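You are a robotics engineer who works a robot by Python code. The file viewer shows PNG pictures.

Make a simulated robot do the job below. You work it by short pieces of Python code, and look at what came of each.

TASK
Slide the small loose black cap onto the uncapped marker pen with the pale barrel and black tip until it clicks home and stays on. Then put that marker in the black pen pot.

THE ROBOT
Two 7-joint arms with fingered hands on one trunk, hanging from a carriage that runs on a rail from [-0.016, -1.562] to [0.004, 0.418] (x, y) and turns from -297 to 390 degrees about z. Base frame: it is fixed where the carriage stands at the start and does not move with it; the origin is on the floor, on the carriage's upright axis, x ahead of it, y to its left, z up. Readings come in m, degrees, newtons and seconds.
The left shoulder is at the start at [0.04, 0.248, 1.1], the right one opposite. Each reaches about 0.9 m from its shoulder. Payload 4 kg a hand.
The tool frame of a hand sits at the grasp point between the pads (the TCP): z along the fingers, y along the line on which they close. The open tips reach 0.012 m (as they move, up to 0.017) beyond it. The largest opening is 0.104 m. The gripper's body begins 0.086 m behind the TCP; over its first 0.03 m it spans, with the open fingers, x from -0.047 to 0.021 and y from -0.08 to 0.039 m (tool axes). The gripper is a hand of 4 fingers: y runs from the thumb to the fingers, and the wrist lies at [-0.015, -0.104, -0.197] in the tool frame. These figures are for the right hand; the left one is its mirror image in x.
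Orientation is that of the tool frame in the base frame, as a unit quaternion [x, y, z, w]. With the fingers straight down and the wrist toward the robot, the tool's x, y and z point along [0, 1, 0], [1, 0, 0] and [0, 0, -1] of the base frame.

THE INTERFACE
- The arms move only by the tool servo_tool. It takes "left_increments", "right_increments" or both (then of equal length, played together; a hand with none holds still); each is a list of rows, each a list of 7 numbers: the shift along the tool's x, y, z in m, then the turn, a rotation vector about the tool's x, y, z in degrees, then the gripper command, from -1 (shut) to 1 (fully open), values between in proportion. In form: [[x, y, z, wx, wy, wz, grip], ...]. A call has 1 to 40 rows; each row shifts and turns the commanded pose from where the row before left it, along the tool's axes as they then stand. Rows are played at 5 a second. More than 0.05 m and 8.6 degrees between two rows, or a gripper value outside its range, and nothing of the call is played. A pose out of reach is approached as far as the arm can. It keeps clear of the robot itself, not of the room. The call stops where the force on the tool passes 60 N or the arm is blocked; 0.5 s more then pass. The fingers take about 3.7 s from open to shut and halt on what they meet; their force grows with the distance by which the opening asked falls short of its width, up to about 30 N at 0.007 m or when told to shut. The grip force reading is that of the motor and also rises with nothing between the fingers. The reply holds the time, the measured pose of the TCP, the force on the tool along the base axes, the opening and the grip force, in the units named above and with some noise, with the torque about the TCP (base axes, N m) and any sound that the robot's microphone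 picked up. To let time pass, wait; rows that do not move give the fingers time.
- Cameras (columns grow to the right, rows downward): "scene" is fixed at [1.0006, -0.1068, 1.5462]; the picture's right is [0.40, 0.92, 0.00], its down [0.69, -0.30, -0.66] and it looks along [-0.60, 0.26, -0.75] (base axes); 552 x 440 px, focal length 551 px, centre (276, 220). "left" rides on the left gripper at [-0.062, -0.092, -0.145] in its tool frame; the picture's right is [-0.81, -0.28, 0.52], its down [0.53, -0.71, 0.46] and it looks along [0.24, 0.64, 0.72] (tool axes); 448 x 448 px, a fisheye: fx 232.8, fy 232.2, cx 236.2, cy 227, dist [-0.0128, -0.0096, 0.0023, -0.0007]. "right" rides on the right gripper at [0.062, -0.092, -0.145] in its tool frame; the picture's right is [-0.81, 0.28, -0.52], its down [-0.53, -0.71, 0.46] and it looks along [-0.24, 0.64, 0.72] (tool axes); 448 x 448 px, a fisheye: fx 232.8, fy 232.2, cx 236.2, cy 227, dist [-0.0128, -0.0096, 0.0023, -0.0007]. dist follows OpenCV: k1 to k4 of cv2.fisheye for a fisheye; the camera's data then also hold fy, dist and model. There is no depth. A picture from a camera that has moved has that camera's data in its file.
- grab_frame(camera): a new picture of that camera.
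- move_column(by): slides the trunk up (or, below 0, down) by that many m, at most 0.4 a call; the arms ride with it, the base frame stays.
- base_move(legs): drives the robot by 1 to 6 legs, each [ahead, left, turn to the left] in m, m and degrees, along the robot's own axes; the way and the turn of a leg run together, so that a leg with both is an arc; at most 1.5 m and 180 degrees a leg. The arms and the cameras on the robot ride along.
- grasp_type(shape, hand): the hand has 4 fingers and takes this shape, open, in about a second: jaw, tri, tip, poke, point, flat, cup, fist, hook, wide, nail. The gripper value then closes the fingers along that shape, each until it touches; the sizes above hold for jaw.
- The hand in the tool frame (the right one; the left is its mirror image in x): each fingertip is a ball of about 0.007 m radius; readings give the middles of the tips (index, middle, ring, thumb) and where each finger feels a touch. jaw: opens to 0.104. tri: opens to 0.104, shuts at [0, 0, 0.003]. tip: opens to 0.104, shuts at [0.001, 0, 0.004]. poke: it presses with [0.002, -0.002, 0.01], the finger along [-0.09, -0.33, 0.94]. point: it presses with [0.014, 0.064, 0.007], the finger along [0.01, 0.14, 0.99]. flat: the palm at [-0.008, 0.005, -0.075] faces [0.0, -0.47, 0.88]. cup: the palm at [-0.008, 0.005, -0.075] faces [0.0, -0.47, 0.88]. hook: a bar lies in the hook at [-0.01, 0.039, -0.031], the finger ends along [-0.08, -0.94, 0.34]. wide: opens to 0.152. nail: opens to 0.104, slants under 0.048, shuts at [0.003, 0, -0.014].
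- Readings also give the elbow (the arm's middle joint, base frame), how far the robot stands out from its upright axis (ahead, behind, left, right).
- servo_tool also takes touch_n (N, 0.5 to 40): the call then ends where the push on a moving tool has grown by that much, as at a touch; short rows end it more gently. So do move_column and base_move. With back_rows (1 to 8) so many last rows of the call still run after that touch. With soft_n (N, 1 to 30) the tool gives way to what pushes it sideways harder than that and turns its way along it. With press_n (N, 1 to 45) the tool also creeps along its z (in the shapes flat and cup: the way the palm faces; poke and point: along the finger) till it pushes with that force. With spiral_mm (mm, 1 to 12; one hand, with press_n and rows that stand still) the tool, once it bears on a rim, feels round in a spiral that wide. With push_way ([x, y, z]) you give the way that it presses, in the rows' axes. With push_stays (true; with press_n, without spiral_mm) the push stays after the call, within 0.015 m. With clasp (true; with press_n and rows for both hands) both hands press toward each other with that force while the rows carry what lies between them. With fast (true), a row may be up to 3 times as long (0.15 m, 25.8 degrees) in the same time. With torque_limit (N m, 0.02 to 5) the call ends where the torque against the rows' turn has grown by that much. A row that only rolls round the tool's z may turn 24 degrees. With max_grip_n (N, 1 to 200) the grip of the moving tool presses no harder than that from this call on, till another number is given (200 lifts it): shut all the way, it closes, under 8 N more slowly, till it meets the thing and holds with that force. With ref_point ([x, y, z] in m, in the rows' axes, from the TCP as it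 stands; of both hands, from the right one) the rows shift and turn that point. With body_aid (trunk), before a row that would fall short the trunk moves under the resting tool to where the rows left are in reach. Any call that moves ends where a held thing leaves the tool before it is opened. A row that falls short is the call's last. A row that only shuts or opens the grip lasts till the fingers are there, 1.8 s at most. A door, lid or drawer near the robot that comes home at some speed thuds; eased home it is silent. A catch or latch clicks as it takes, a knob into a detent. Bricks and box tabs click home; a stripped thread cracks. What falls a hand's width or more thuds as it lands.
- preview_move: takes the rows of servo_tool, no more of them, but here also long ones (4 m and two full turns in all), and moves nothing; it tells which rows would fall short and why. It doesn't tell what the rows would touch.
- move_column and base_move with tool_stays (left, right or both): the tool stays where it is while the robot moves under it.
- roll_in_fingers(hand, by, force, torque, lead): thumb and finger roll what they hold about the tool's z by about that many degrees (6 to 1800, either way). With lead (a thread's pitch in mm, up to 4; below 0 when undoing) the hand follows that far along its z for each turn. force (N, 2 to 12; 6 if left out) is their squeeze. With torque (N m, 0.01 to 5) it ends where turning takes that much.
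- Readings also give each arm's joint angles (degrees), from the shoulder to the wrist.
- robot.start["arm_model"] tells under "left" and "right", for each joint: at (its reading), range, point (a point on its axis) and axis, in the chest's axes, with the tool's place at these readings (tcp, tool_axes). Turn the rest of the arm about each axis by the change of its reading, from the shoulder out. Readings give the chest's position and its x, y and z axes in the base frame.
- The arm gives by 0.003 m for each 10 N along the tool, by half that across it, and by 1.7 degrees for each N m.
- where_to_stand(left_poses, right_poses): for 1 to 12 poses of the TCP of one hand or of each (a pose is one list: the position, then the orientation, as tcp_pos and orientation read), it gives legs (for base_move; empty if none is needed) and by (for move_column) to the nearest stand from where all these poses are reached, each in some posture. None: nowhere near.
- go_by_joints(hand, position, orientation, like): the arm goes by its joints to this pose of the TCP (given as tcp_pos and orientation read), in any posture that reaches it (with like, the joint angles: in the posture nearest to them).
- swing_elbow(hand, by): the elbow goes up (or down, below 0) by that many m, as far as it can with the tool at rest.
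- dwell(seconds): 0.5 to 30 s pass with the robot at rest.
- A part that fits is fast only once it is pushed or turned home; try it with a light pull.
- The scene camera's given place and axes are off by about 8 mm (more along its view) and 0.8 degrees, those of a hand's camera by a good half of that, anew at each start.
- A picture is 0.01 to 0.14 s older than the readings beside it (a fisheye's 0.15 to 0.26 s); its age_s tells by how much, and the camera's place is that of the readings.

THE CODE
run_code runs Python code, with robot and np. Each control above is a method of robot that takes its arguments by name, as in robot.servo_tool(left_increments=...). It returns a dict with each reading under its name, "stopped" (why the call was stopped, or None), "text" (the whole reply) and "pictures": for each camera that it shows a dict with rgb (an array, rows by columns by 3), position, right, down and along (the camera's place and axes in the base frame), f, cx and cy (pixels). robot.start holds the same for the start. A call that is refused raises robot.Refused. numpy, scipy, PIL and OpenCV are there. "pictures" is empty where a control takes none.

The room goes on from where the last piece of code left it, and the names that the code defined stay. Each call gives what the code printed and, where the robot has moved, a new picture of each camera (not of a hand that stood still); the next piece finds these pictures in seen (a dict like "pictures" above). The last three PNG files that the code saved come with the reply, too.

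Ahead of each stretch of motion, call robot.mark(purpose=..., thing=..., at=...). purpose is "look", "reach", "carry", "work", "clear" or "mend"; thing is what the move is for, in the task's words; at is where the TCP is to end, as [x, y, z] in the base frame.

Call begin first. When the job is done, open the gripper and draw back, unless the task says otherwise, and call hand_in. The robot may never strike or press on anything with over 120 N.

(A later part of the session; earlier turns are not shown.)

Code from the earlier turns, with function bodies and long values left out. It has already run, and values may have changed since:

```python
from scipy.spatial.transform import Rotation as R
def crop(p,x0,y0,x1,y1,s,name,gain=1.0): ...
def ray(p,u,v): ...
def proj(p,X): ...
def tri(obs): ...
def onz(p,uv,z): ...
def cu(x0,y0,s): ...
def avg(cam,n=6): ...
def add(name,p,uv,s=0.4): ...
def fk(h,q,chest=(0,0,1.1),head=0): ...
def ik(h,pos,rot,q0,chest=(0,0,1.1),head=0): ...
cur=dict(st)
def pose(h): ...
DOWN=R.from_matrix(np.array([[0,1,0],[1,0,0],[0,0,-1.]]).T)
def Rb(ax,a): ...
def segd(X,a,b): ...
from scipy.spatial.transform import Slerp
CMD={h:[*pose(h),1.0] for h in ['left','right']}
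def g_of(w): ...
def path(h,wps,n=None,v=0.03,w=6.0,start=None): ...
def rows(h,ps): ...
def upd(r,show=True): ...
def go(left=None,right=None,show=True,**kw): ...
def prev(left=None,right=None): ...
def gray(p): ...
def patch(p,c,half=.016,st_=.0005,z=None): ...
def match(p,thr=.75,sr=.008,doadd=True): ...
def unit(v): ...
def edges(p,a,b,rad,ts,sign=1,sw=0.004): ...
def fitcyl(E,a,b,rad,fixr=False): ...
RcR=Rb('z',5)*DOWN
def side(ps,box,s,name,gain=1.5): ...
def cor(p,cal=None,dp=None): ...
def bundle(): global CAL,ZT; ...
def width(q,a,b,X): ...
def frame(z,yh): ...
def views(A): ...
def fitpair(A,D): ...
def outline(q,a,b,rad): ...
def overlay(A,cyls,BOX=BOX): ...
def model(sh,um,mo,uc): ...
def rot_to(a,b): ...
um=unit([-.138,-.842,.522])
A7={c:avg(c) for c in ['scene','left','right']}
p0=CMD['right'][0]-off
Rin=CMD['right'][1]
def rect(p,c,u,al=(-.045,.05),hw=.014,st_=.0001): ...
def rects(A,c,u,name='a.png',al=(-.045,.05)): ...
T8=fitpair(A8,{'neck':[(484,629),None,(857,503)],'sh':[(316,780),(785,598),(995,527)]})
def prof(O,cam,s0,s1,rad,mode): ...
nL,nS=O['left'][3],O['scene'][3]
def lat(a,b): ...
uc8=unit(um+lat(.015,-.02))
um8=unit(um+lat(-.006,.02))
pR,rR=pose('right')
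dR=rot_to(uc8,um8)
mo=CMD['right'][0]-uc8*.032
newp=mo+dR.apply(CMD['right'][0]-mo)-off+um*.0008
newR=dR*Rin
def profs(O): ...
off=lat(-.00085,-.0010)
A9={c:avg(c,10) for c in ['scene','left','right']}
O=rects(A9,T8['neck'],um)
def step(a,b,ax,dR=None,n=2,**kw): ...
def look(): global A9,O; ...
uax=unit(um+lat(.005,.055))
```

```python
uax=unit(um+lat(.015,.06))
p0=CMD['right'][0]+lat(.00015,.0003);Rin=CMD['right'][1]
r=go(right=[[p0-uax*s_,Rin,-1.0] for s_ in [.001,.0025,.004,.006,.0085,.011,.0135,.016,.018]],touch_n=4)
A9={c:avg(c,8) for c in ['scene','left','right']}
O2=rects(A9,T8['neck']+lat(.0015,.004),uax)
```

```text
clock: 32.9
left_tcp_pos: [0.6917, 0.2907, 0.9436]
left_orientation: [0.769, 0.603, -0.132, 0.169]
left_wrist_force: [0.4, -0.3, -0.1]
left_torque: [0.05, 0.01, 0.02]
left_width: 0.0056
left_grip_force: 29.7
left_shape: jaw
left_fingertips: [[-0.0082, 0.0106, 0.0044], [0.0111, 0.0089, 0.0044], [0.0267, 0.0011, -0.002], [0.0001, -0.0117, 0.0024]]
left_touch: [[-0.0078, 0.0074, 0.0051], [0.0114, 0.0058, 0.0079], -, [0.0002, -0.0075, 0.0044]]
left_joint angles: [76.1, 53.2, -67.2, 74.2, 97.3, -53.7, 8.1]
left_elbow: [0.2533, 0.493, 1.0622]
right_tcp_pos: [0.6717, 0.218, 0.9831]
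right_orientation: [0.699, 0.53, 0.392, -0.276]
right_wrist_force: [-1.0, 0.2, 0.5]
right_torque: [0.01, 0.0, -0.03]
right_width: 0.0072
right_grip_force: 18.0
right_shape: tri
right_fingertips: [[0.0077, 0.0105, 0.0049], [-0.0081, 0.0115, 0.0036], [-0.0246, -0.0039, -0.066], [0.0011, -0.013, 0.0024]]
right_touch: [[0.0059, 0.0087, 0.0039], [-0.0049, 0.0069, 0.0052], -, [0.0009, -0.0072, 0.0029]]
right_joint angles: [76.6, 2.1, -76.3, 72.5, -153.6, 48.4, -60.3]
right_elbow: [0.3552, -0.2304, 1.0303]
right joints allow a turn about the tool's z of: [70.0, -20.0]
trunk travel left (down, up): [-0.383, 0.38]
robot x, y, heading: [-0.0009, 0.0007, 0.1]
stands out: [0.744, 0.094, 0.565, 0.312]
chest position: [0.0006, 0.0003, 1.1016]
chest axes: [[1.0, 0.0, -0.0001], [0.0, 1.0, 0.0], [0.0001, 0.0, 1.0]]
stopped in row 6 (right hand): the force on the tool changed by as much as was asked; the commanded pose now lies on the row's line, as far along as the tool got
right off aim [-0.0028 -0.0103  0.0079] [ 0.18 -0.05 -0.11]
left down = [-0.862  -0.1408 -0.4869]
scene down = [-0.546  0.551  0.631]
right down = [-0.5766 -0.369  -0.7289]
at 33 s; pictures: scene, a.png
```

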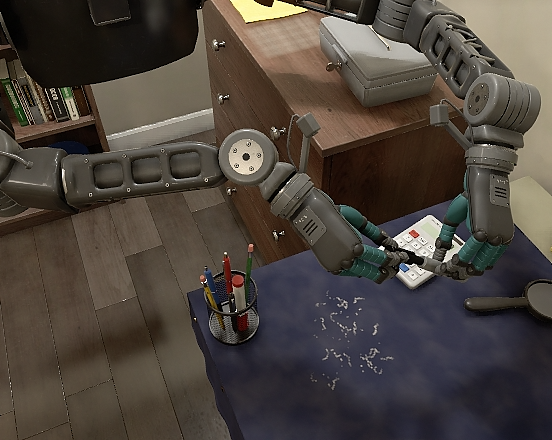

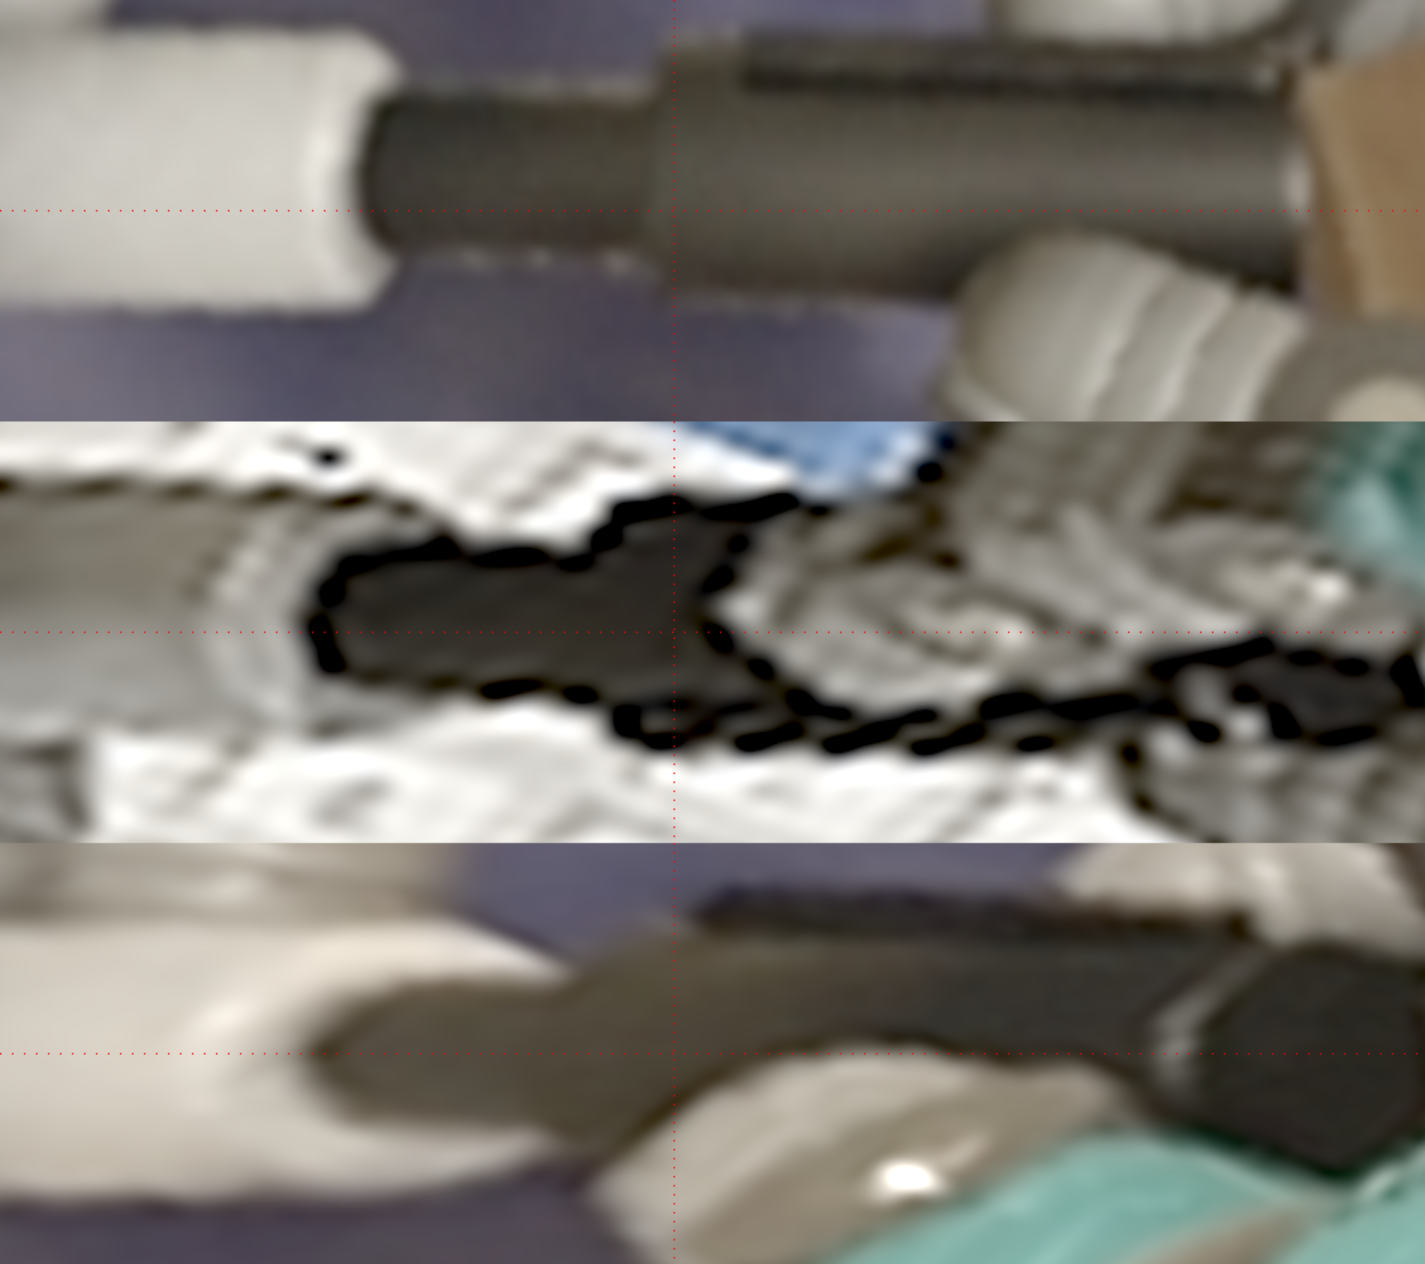

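```python
side([A7['right'],A9['right']],(150,245,235,330),9,'a.png',1.8)
side([A7['left'],A9['left']],(180,225,310,345),6,'b.png',1.8)
side([A7['scene'],A9['scene']],(400,235,485,290),9,'c.png',1.5)
pL,rL=pose('left');nk=T8['neck']+lat(-.001,.003);ua=unit(uax+lat(.005,.025))
for s_ in [0,.021,.054,.082]: print(rL.inv().apply(nk-ua*s_-pL))
```

```text
[-0.0537  0.0021 -0.0018]
[-0.0331  0.0013  0.002 ]
[-0.0006 -0.      0.0079]
[ 0.0269 -0.0011  0.013 ]
at 33 s; pictures: a.png, b.png, c.png
```

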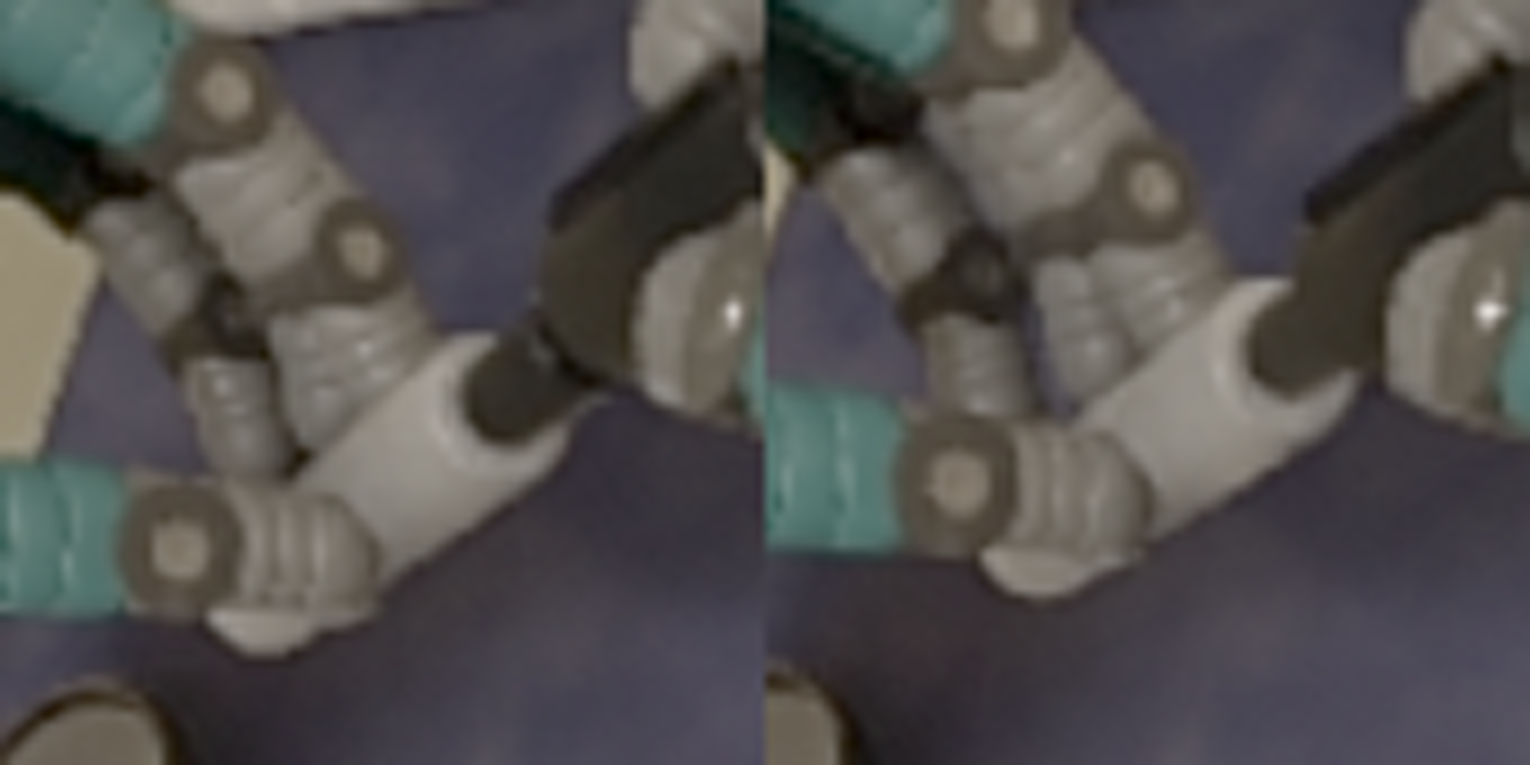

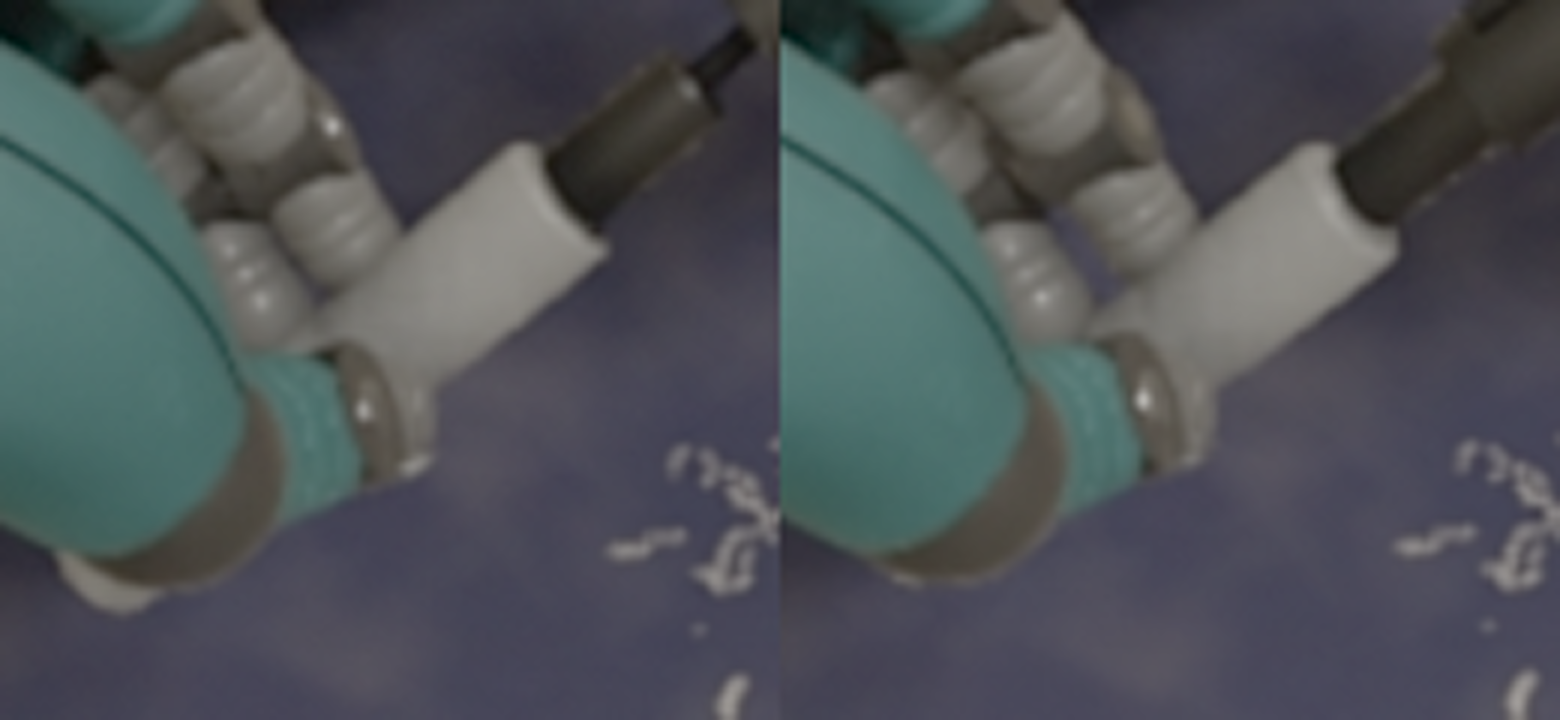

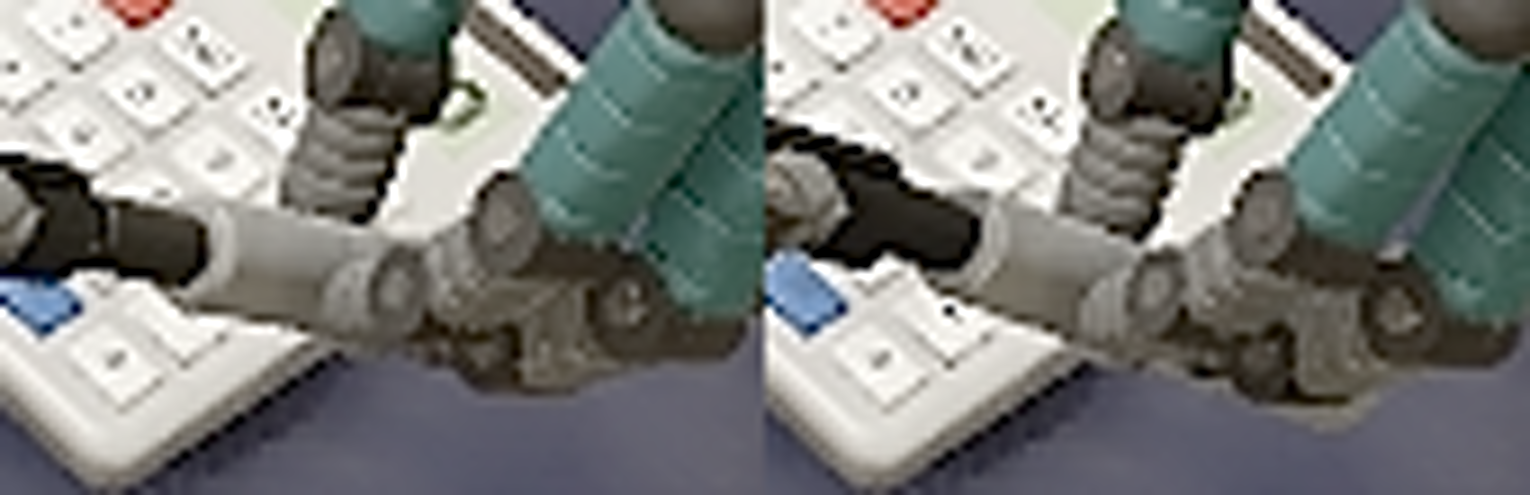

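```python
pR,rR=pose('right');CMD['right']=[p0-uax*((p0-pR)@uax),Rin,-1.0]
ua=unit(uax+lat(.003,.028));dR=rot_to(unit(uax+lat(.02,-.003)),unit(uax+lat(-.005,.035)));print(np.degrees(dR.magnitude()))
p,Rr_,g=CMD['right'];mo=p+Rr_.apply([.0008,-.0008,.032]);p0=mo+dR.apply(p-mo)+lat(.0002,0);Rin=dR*Rr_;uax=ua
r=go(right=[[p0-uax*s_,Rin,-1.0] for s_ in [.0005,.002,.004,.006,.008,.010,.012,.014,.016,.018]],touch_n=10)
A9={c:avg(c,8) for c in ['scene','left','right']}
O2=rects(A9,nk,uax)
crop(A9['right'],130,225,270,345,8,'b.png',1.9)
```

```text
2.7706757903199244
clock: 34.3
left_tcp_pos: [0.6915, 0.2912, 0.9449]
left_orientation: [0.769, 0.603, -0.132, 0.169]
left_wrist_force: [-0.1, 0.6, 0.2]
left_torque: [0.02, 0.01, 0.01]
left_width: 0.0
left_grip_force: 8.5
left_shape: jaw
left_fingertips: [[-0.006, 0.006, 0.0052], [0.0111, 0.003, 0.0038], [0.0276, 0.0029, 0.0007], [-0.0004, -0.005, 0.0031]]
left_joint angles: [75.9, 53.3, -67.2, 74.1, 97.4, -53.6, 7.9]
left_elbow: [0.251, 0.491, 1.0603]
right_tcp_pos: [0.6714, 0.2238, 0.9791]
right_orientation: [0.708, 0.537, 0.376, -0.261]
right_wrist_force: [-0.9, 1.0, -0.6]
right_torque: [-0.02, 0.0, 0.01]
right_width: 0.0066
right_grip_force: 17.9
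right_shape: tri
right_fingertips: [[0.0086, 0.0109, 0.0044], [-0.0078, 0.0116, 0.004], [-0.0246, -0.0039, -0.066], [-0.0007, -0.0131, 0.0029]]
right_touch: [[0.0068, 0.0074, 0.0036], [-0.0052, 0.007, 0.0054], -, [0.0, -0.0079, 0.0031]]
right_joint angles: [80.1, 0.6, -80.2, 70.0, -149.8, 48.7, -60.2]
right_elbow: [0.361, -0.2221, 1.0508]
right joints allow a turn about the tool's z of: [70.0, -110.0]
trunk travel left (down, up): [-0.384, 0.379]
robot x, y, heading: [-0.0009, 0.0007, 0.1]
stands out: [0.739, 0.094, 0.565, 0.308]
chest position: [0.0003, -0.0003, 1.1024]
chest axes: [[1.0, 0.0, -0.0001], [0.0, 1.0, 0.0], [0.0001, 0.0, 1.0]]
heard: thud
stopped in row 5 (left hand): the held thing left the tool; the commanded pose is now the measured one
right off aim [-0.0041 -0.0089  0.0057] [0.13 0.04 0.01]
left down = [-0.8488 -0.1531 -0.5061]
scene down = [-0.5179  0.5785  0.6302]
right down = [-0.6042 -0.3599 -0.7109]
at 34 s; pictures: scene, right, left, a.png, b.png
```

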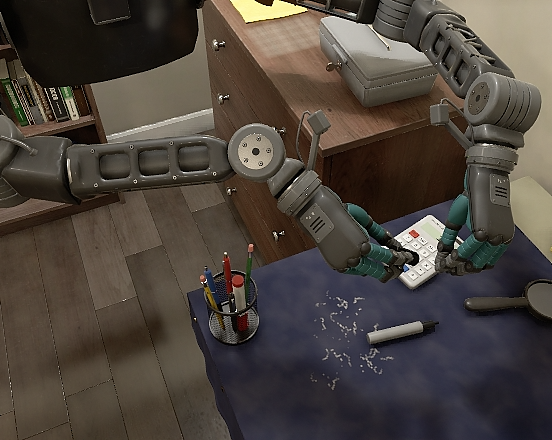

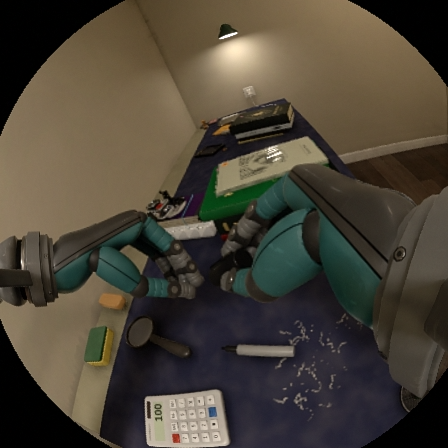

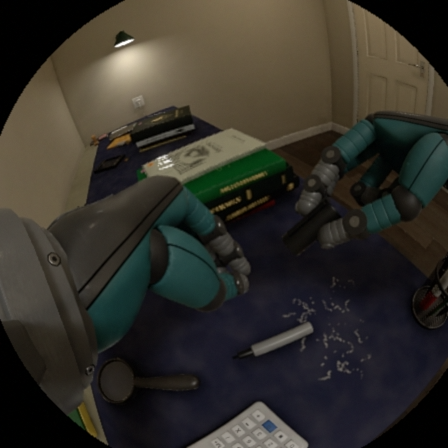

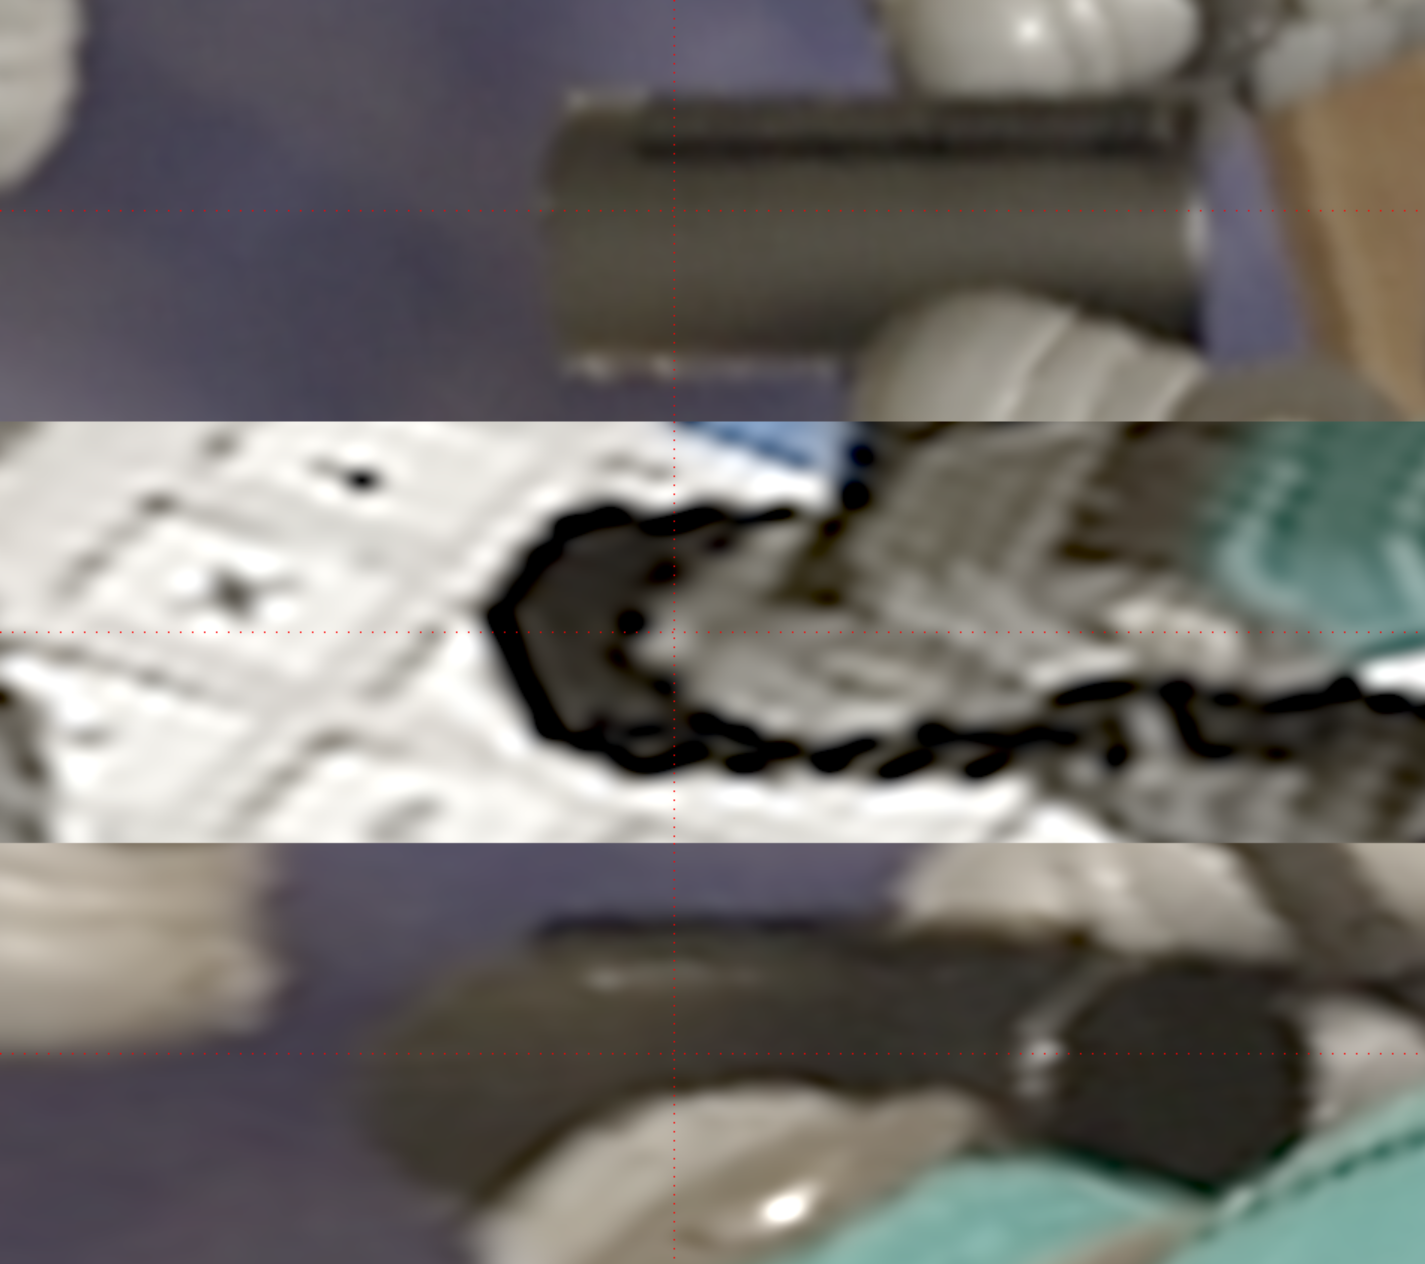

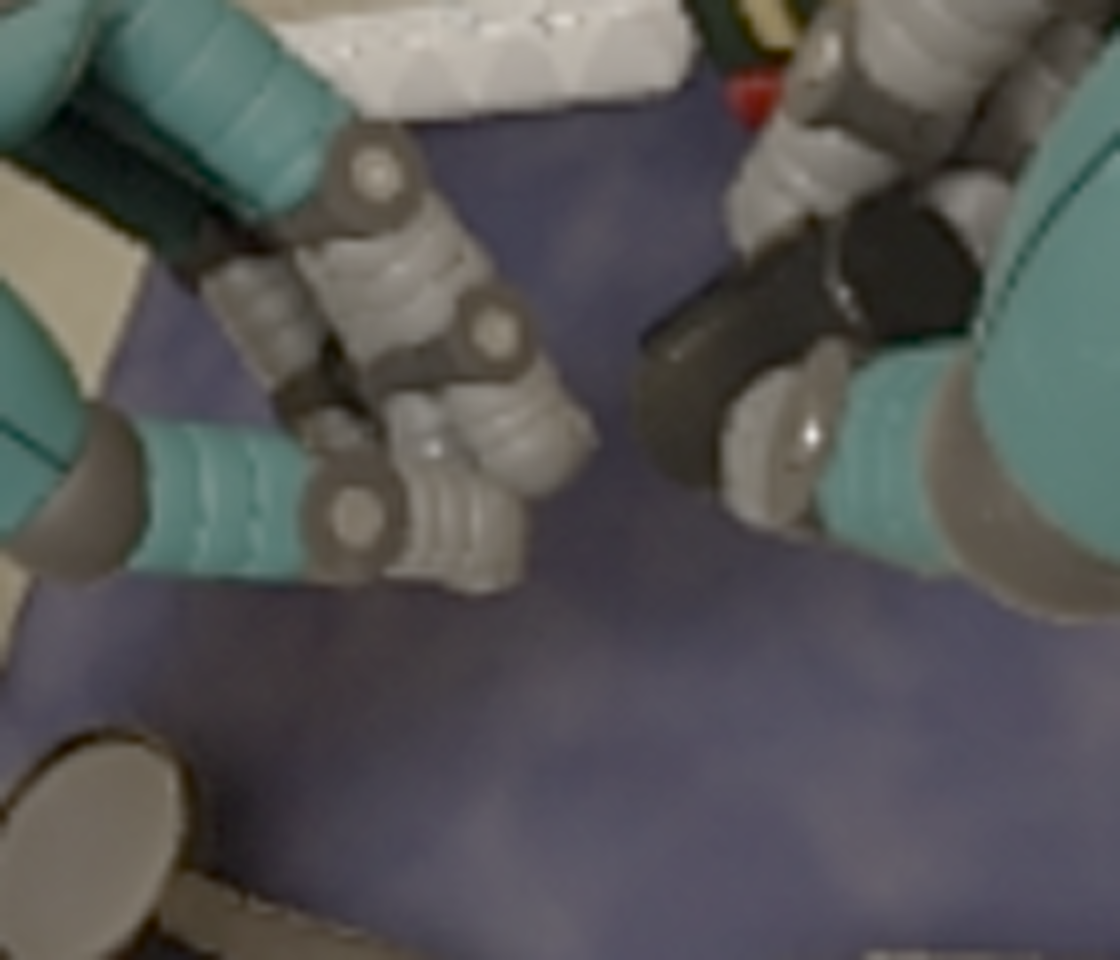

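```python
A10={c:avg(c,6) for c in ['scene','left','right']};cur10=dict(cur)
crop(A10['scene'],350,200,480,360,7,'a.png',1.5)
crop(A10['left'],220,185,350,375,7,'b.png',1.8)
crop(A10['right'],195,235,310,370,9,'c.png',1.8)
sc=cor(A10['scene'])
for uv in [(45,87),(120,75),(193,54)]:
    o,d=ray(sc,*uv);print('trunk bottom',o+d*(.09-o[0])/d[0])
print('teal thing',onz(sc,(352,6),.845),onz(sc,(412,24),.845))
```

```text
trunk bottom [ 0.09   -0.1398  0.9649]
trunk bottom [ 0.09   -0.0071  0.953 ]
trunk bottom [0.09   0.1366 0.9603]
teal thing [-0.132   0.6258  0.845 ] [0.0051 0.7174 0.845 ]
at 34 s; pictures: a.png, b.png, c.png
```

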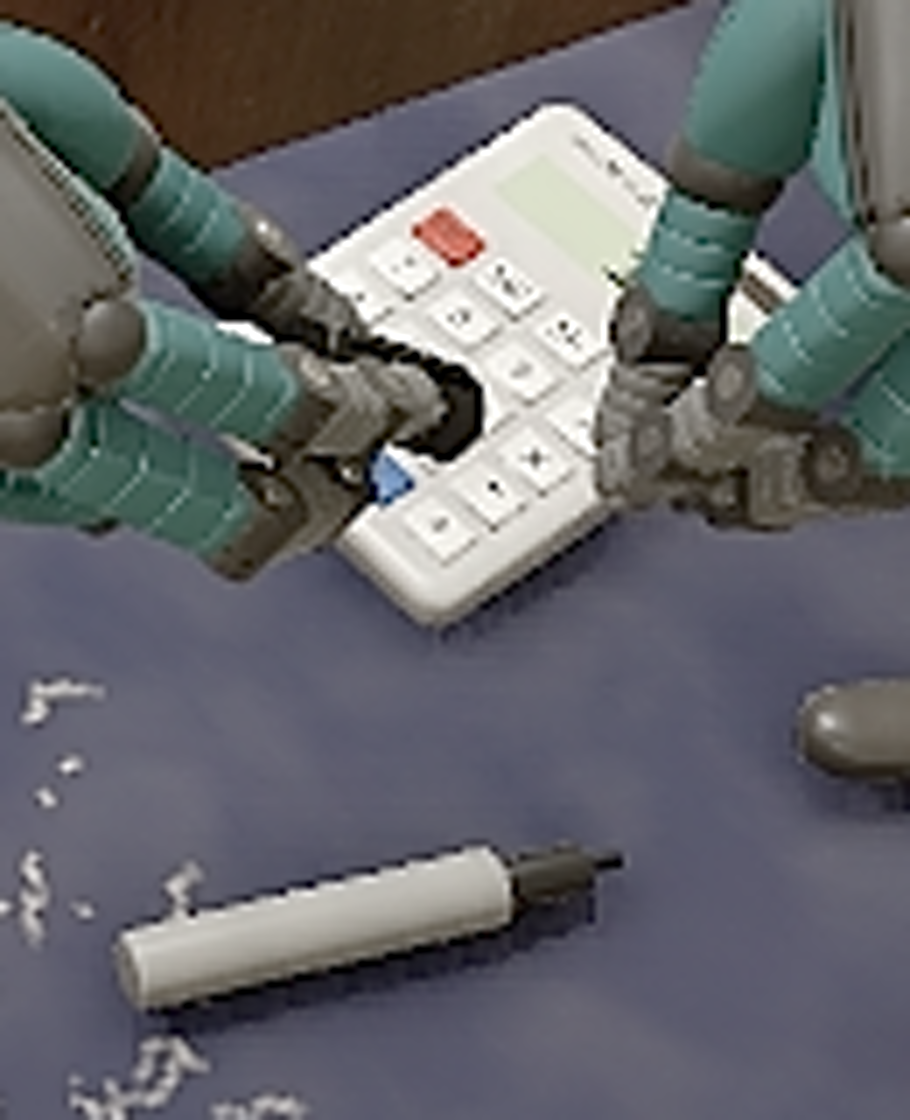

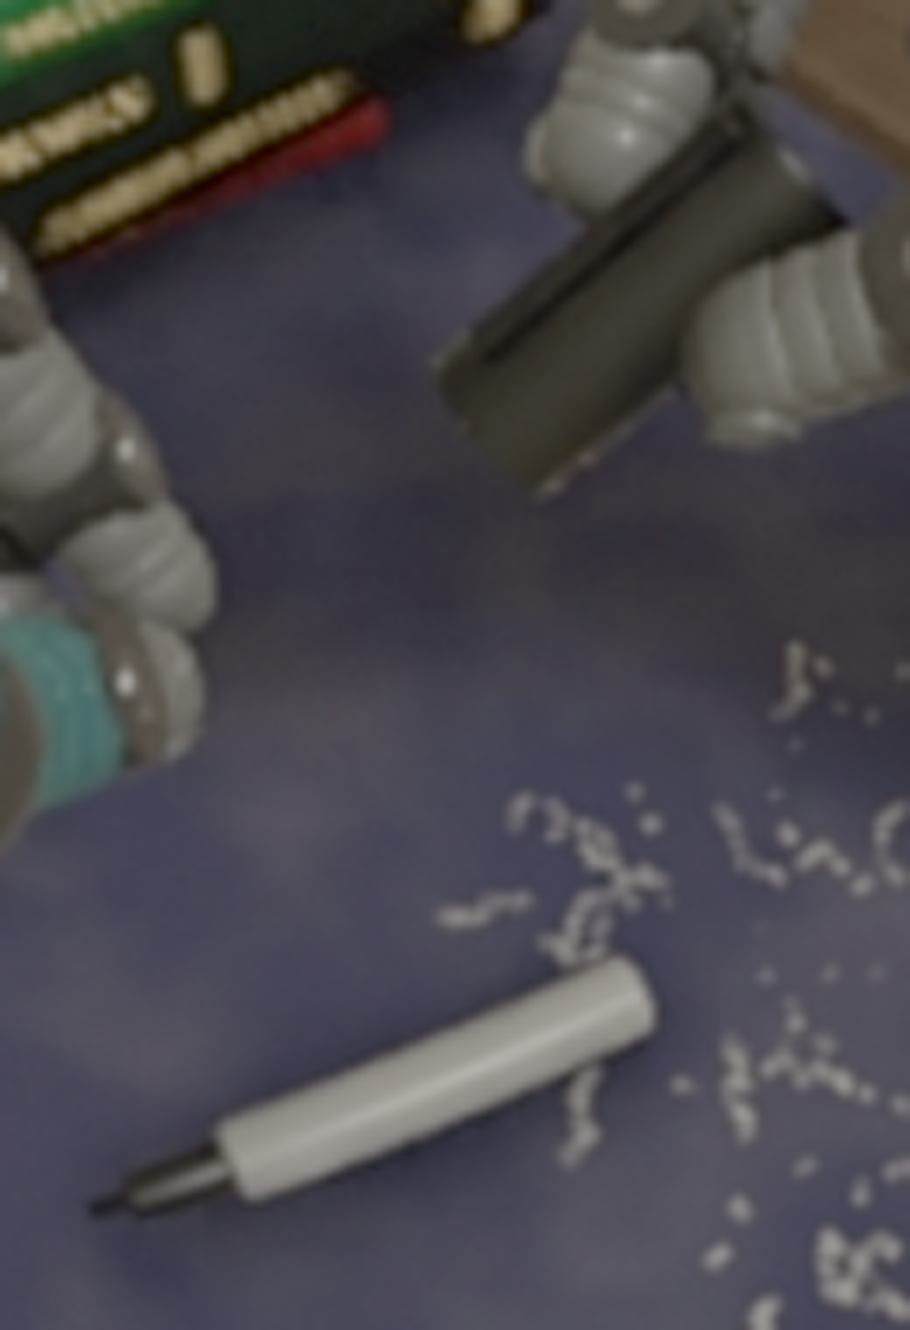

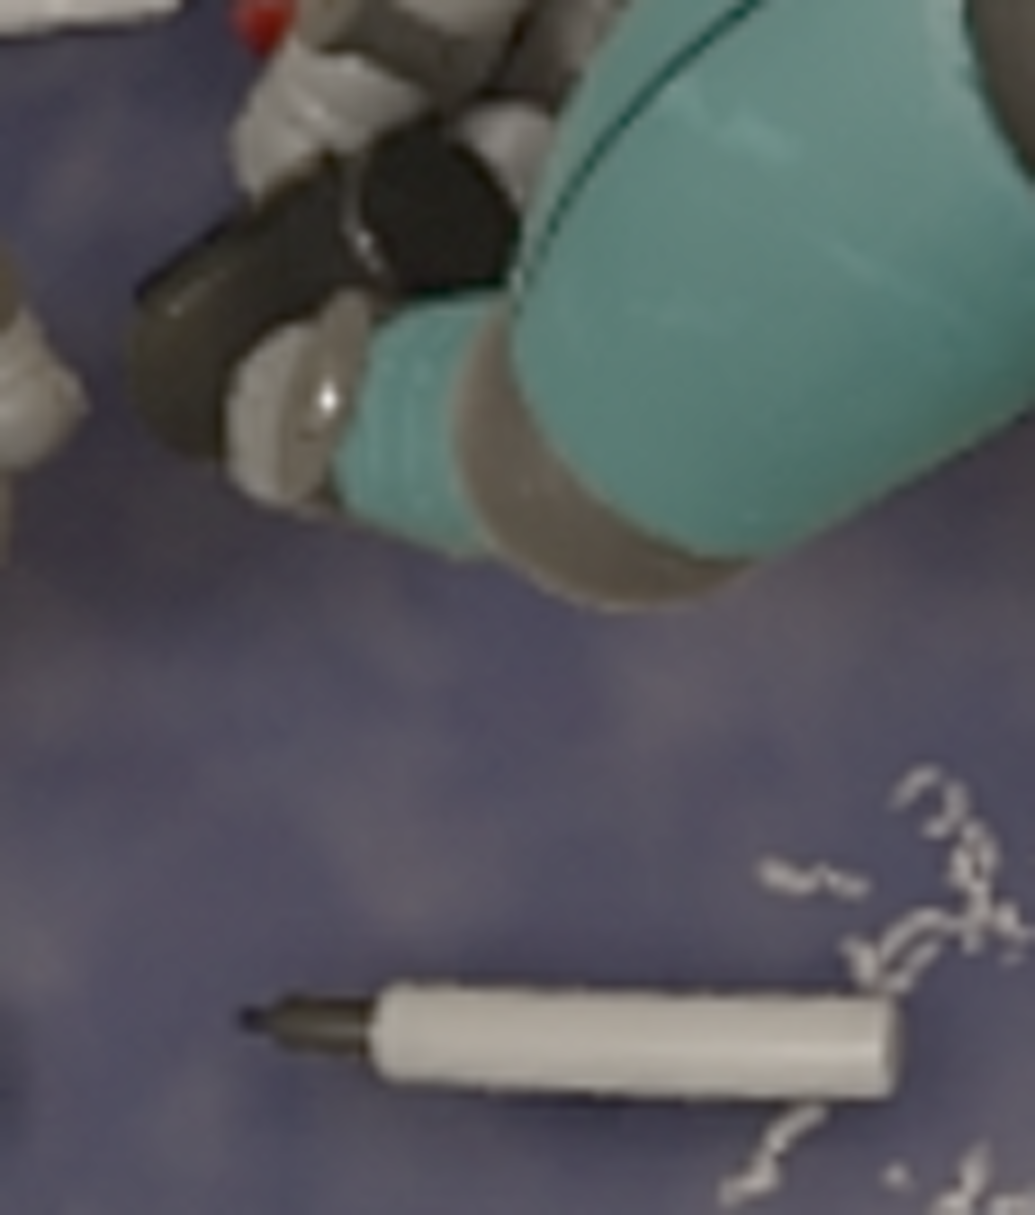

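```python
Fs=[cu(350,200,7),cu(220,185,7),cu(195,235,9)];Q=[cor(A10[c]) for c in ['scene','left','right']]
M={}
for k,v in {'back':[(131,972),(637,988),(893,1047)],'sh':[(503,885),(232,1163),(378,1031)],'tip':[(622,861),(90,1208),(240,1018)]}.items():
    M[k],e=tri([(q,f(*uv)) for q,f,uv in zip(Q,Fs,v)]);print(k,M[k],e)
E=sum([edges(A10[c],M['sh'],M['back'],.009,np.linspace(.1,.85,10)) for c in A10],[]);a,b,rad,e=fitcyl(E,M['sh'],M['back'],.009);print(a,b,rad,e)
um2=unit((a-b)*[1,1,0]);yaw=np.degrees(np.arctan2(um2[1],um2[0]))-90;print('yaw',yaw)
RgR=Rb('z',yaw)*DOWN;pg=b+um2*.060;pg[2]=.7625;print(pg)
qR=np.array([78.6,-9.1,-95,59.2,-133.9,68,-105.8]);qL=np.array(cur['left_joint angles'])
for cy in [.10,.12,.15]:
    ch=(0,cy,1.1);print('carriage',cy)
    q,e,P=ik('right',pg,RgR,qR,ch);print(' R pick',q.round(0),round(e,1),P[3],P[5])
    for yw in [0,-20]:
        Rs=Rb('z',yw)*Rb('x',90)*DOWN;sl=Slerp([0,1],R.concatenate([RgR,Rs]));q2=q
        for t in np.linspace(.2,1,5): q2,e,P=ik('right',pg+(np.array([.68,.02,.81])-pg)*t,sl(t),q2,ch)
        print(' R stand',yw,q2.round(0),round(e,1),P[3],P[5])
    for yw in [-25,-50]:
        q2,e,P=ik('left',np.array([.603,.172,.782]),Rb('z',yw)*DOWN,qL,ch);print(' L cap',yw,q2.round(0),round(e,1),P[3],P[5])
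        q2,e,P=ik('left',np.array([.68,.02,.875]),Rb('z',yw)*DOWN,q2,ch);print(' L press',yw,q2.round(0),round(e,1),P[3],P[5])
        q2,e,P=ik('left',np.array([.545,.025,.89]),Rb('z',yw)*DOWN,q2,ch);print(' L pot',yw,q2.round(0),round(e,1),P[3],P[5])
```

```text
back [0.6714 0.2124 0.7589] [0.001, 0.0011, 0.0013]
sh [0.6871 0.3038 0.7591] [0.001, 0.0016, 0.0016]
tip [0.6932 0.3332 0.7577] [0.0009, 0.0012, 0.0013]
[0.6873 0.3038 0.7577] [0.671  0.2125 0.7588] 0.009099283322634393 0.3610455599401003
yaw -10.166476976027496
[0.6816 0.2715 0.7625]
carriage 0.1
 R pick [  75.  -23.  -90.   26. -138.   60. -107.] 17.4 [0.3164 0.0068 1.0239] [0.5595 0.2536 0.9571]
 R stand 0 [  27.    6.   -4.   66.  -90.   51. -172.] 13.6 [ 0.2149 -0.1775  0.8266] [ 0.5674 -0.1744  0.8114]
 R stand -20 [  30.   29.  -45.   78. -161.   -7.  -68.] 0.0 [ 0.2053 -0.2883  0.8565] [ 0.5143 -0.1297  0.795 ]
 L cap -25 [ 68.  35. -80.  95.  49. -58.  40.] 0.0 [0.3032 0.5117 0.9989] [0.5146 0.2298 0.9793]
 L press -25 [ 79.   5. -77.  61.  56. -63.  33.] 0.0 [0.3616 0.3443 1.0476] [0.5916 0.0778 1.0723]
 L pot -25 [ 77.  17. -78.  97.  49. -77.  54.] 0.0 [0.3522 0.4158 1.0352] [0.4566 0.0827 1.0873]
 L cap -50 [ 71.  36. -82.  88.  74. -49.   2.] 0.0 [0.3052 0.5163 1.0127] [0.5473 0.2617 0.9793]
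 L press -50 [ 82.   5. -79.  53.  79. -56.  -3.] 0.0 [0.3633 0.3468 1.0589] [0.6243 0.1097 1.0723]
 L pot -50 [ 80.  21. -80.  94.  67. -62.  24.] 0.0 [0.3499 0.4369 1.0515] [0.4893 0.1147 1.0873]
carriage 0.12
 R pick [  75.  -23.  -90.   25. -137.   61. -109.] 8.1 [0.3169 0.0268 1.0258] [0.568  0.2654 0.9585]
 R stand 0 [  27.    6.   -2.   65.  -90.   53. -172.] 14.3 [ 0.2146 -0.1637  0.827 ] [ 0.5669 -0.1741  0.812 ]
 R stand -20 [  31.   32.  -47.   78. -159.   -8.  -68.] 0.0 [ 0.2041 -0.2826  0.8644] [ 0.5143 -0.1297  0.795 ]
 L cap -25 [ 68.  33. -81.  93.  48. -59.  41.] 0.0 [0.3111 0.5175 0.9978] [0.5146 0.2298 0.9793]
 L press -25 [ 80.   1. -77.  57.  55. -63.  33.] 0.0 [0.3611 0.344  1.0496] [0.5916 0.0778 1.0723]
 L pot -25 [ 77.  14. -78.  94.  49. -77.  54.] 0.0 [0.3558 0.417  1.0358] [0.4566 0.0827 1.0873]
 L cap -50 [ 71.  34. -83.  87.  72. -49.   4.] 0.0 [0.3128 0.5234 1.0119] [0.5473 0.2617 0.9793]
 L press -50 [ 82.   1. -79.  50.  79. -56.  -4.] 0.0 [0.3627 0.3463 1.0602] [0.6243 0.1097 1.0723]
 L pot -50 [ 80.  18. -80.  91.  66. -63.  25.] 0.0 [0.3544 0.4388 1.0511] [0.4893 0.1147 1.0873]
carriage 0.15
 R pick [  77.  -18.  -94.   31. -133.   64. -108.] 0.0 [0.3303 0.0317 1.0287] [0.5761 0.2752 0.9598]
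 R stand 0 [  27.    8.    1.   65.  -90.   56. -172.] 15.7 [ 0.2147 -0.143   0.8285] [ 0.5659 -0.1735  0.8131]
 R stand -20 [  32.   37.  -49.   78. -156.  -11.  -67.] 0.0 [ 0.2029 -0.273   0.8782] [ 0.5143 -0.1297  0.795 ]
 L cap -25 [ 69.  28. -81.  91.  47. -60.  44.] 0.0 [0.3221 0.525  0.9971] [0.5146 0.2298 0.9793]
 L press -25 [ 80.  -5. -77.  50.  55. -62.  32.] 0.0 [0.3575 0.3412 1.0539] [0.5916 0.0778 1.0723]
 L pot -25 [ 78.   9. -79.  90.  48. -77.  55.] 0.0 [0.3592 0.4182 1.0374] [0.4566 0.0827 1.0873]
 L cap -50 [ 72.  30. -84.  85.  70. -49.   7.] 0.0 [0.3234 0.5326 1.0112] [0.5473 0.2617 0.9793]
 L press -50 [ 82.  -5. -78.  43.  78. -56.  -5.] 0.0 [0.3589 0.3421 1.0632] [0.6243 0.1097 1.0723]
 L pot -50 [ 80.  13. -80.  87.  65. -63.  26.] 0.0 [0.3593 0.4407 1.0505] [0.4893 0.1147 1.0873]
at 34 s; pictures: none, as the robot has not moved
```

```python
pR,rR=pose('right')
mo,e1=tri([(Q[0],Fs[0](452,412)),(Q[1],Fs[1](488,431)),(Q[2],Fs[2](205,380))]);mo2,_=tri([(Q[1],Fs[1](488,431)),(Q[2],Fs[2](205,380))]);tp,e2=tri([(Q[1],Fs[1](797,160)),(Q[2],Fs[2](438,210))])
print(e1,e2);moT=rR.inv().apply(mo-pR);print(moT,rR.inv().apply(mo2-pR),rR.inv().apply(tp-pR));ucT=rR.inv().apply(unit(tp-mo2));print(ucT, rR.inv().apply(unit(uax+lat(-.01,0))))
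ucT=unit(ucT+rR.inv().apply(unit(uax+lat(-.01,0))))
for h in ['left','right']: CMD[h]=[*pose(h),-1.0]
Rset=rot_to(RcR.apply(ucT),np.array([0,0,1.]))*RcR
capxy=np.array([.605,.175,.750]);pset=capxy-Rset.apply(moT);print(pset,np.degrees((Rset*RcR.inv()).as_rotvec()))
sl=Slerp([0,1],R.concatenate([rR,Rset]))
psR=path('right',[(np.array([.635,.178,.925]),sl(.55),-1),(pset+[0,0,.045],Rset,-1),(pset+[0,0,.007],Rset,-1)],n=17)
psL=path('left',[(np.array([.70,.285,.975]),Rb('z',-25)*DOWN,g_of(.06))],n=14);psL=[CMD['left']]*3+psL
prev(left=psL,right=psR)
rw=np.array(rows('right',psR));print(np.linalg.norm(rw[:,:3],axis=1).max(),np.linalg.norm(rw[:,3:6],axis=1).max())
print(ik('left',psL[-1][0],psL[-1][1],qL))
```

```text
[0.0005, 0.0007, 0.0008] [0.0002, 0.0002]
[0.0019 0.0007 0.0311] [0.0009 0.0017 0.032 ] [ 0.0017  0.0041 -0.0106]
[ 0.018   0.0548 -0.9983] [-0.0063  0.0669 -0.9977]
[0.6026 0.1727 0.781 ] [ 0.6365 -3.4483  0.    ]
every row is in reach
left fingertips at the last pose, as now bent (base frame): [[0.703, 0.278, 0.97], [0.707, 0.294, 0.971], [0.714, 0.31, 0.975], [0.695, 0.288, 0.972]]
right fingertips at the last pose, as now bent (base frame): [[0.614, 0.182, 0.785], [0.615, 0.165, 0.786], [0.598, 0.146, 0.854], [0.59, 0.171, 0.786]]
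0.01988974787309925 4.845638343992066
(array([ 87.5006,  45.834 , -74.1493,  71.793 ,  83.8163, -65.7808,   0.0333]), np.float64(0.0010324125388987417), array([[0.04  , 0.1765, 1.1   ],
       [0.04  , 0.2483, 1.1   ],
       [0.1078, 0.3181, 1.0971],
       [0.2874, 0.4604, 1.0977],
       [0.4004, 0.4415, 1.1193],
       [0.6116, 0.3428, 1.1723],
       [0.6416, 0.3288, 1.1283]]))
at 34 s; pictures: scene
```

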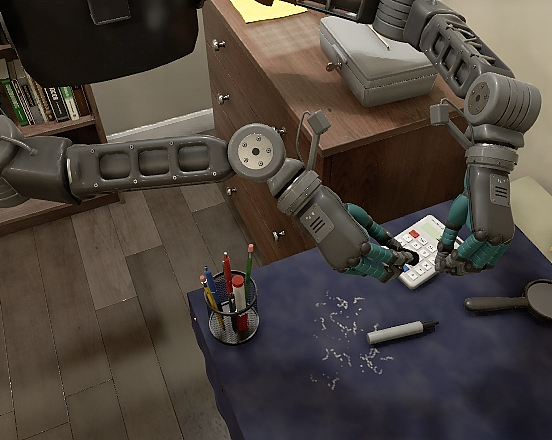

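```python
robot.mark(purpose='mend',thing='the small loose black cap, set down to change hands',at=pset.tolist())
upd(robot.grasp_type(shape='tri',hand='left'),False);CMD['left'][2]=1.0
psL=[CMD['left']]*3+path('left',[(np.array([.70,.285,.975]),Rb('z',-25)*DOWN,g_of(.04))],n=14)
r=go(left=psL,right=psR)
A11={c:avg(c,4) for c in ['scene','left','right']}
pR,rR=pose('right');m_=pR+rR.apply(moT)
overlay(A11,[(m_,m_+[0,0,.041],.0084)],{'left':(250,330,350,430,10),'right':(180,215,280,320,10),'scene':(290,280,360,340,14)})
```

```text
clock: 39.2
left_tcp_pos: [0.6996, 0.2866, 0.9757]
left_orientation: [0.844, 0.536, -0.001, 0.0]
left_wrist_force: [0.3, -0.7, 0.2]
left_torque: [0.02, -0.03, 0.0]
left_width: 0.0404
left_grip_force: 0.0
left_shape: tri
left_fingertips: [[-0.0086, 0.0258, 0.0042], [0.0079, 0.0274, 0.0037], [0.0243, -0.0066, -0.0557], [0.0008, -0.0266, 0.0018]]
left_joint angles: [86.6, 45.8, -72.8, 71.8, 83.1, -66.2, -0.3]
left_elbow: [0.2884, 0.4604, 1.096]
right_tcp_pos: [0.6023, 0.1728, 0.7896]
right_orientation: [0.674, 0.738, 0.027, 0.017]
right_wrist_force: [0.9, -0.9, 0.2]
right_torque: [-0.01, 0.0, -0.01]
right_width: 0.0066
right_grip_force: 17.9
right_shape: tri
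right_fingertips: [[0.0086, 0.0109, 0.0044], [-0.0078, 0.0116, 0.004], [-0.0246, -0.0039, -0.066], [-0.0007, -0.0131, 0.0029]]
right_touch: [[0.0056, 0.0075, 0.0035], [-0.0056, 0.0068, 0.005], -, [-0.0004, -0.0075, 0.0035]]
right_joint angles: [79.0, -7.5, -96.0, 63.3, -137.6, 67.8, -101.8]
right_elbow: [0.3544, -0.1729, 1.0355]
left joints allow a turn about the tool's z of: [50.0, -120.0]
right joints allow a turn about the tool's z of: [30.0, -50.0]
trunk travel left (down, up): [-0.384, 0.379]
robot x, y, heading: [-0.0009, 0.0007, 0.1]
stands out: [0.764, 0.094, 0.534, 0.311]
chest position: [0.0005, -0.0002, 1.102]
chest axes: [[1.0, 0.0, 0.0001], [0.0, 1.0, 0.0001], [-0.0001, -0.0001, 1.0]]
left off aim [-0.0004  0.0016  0.0007] [-0.06  0.1  -0.16]
right off aim [-0.0003  0.0001  0.0016] [ 0.32 -0.08  0.2 ]
at 39 s; pictures: scene, right, left, a.png, b.png, c.png
```

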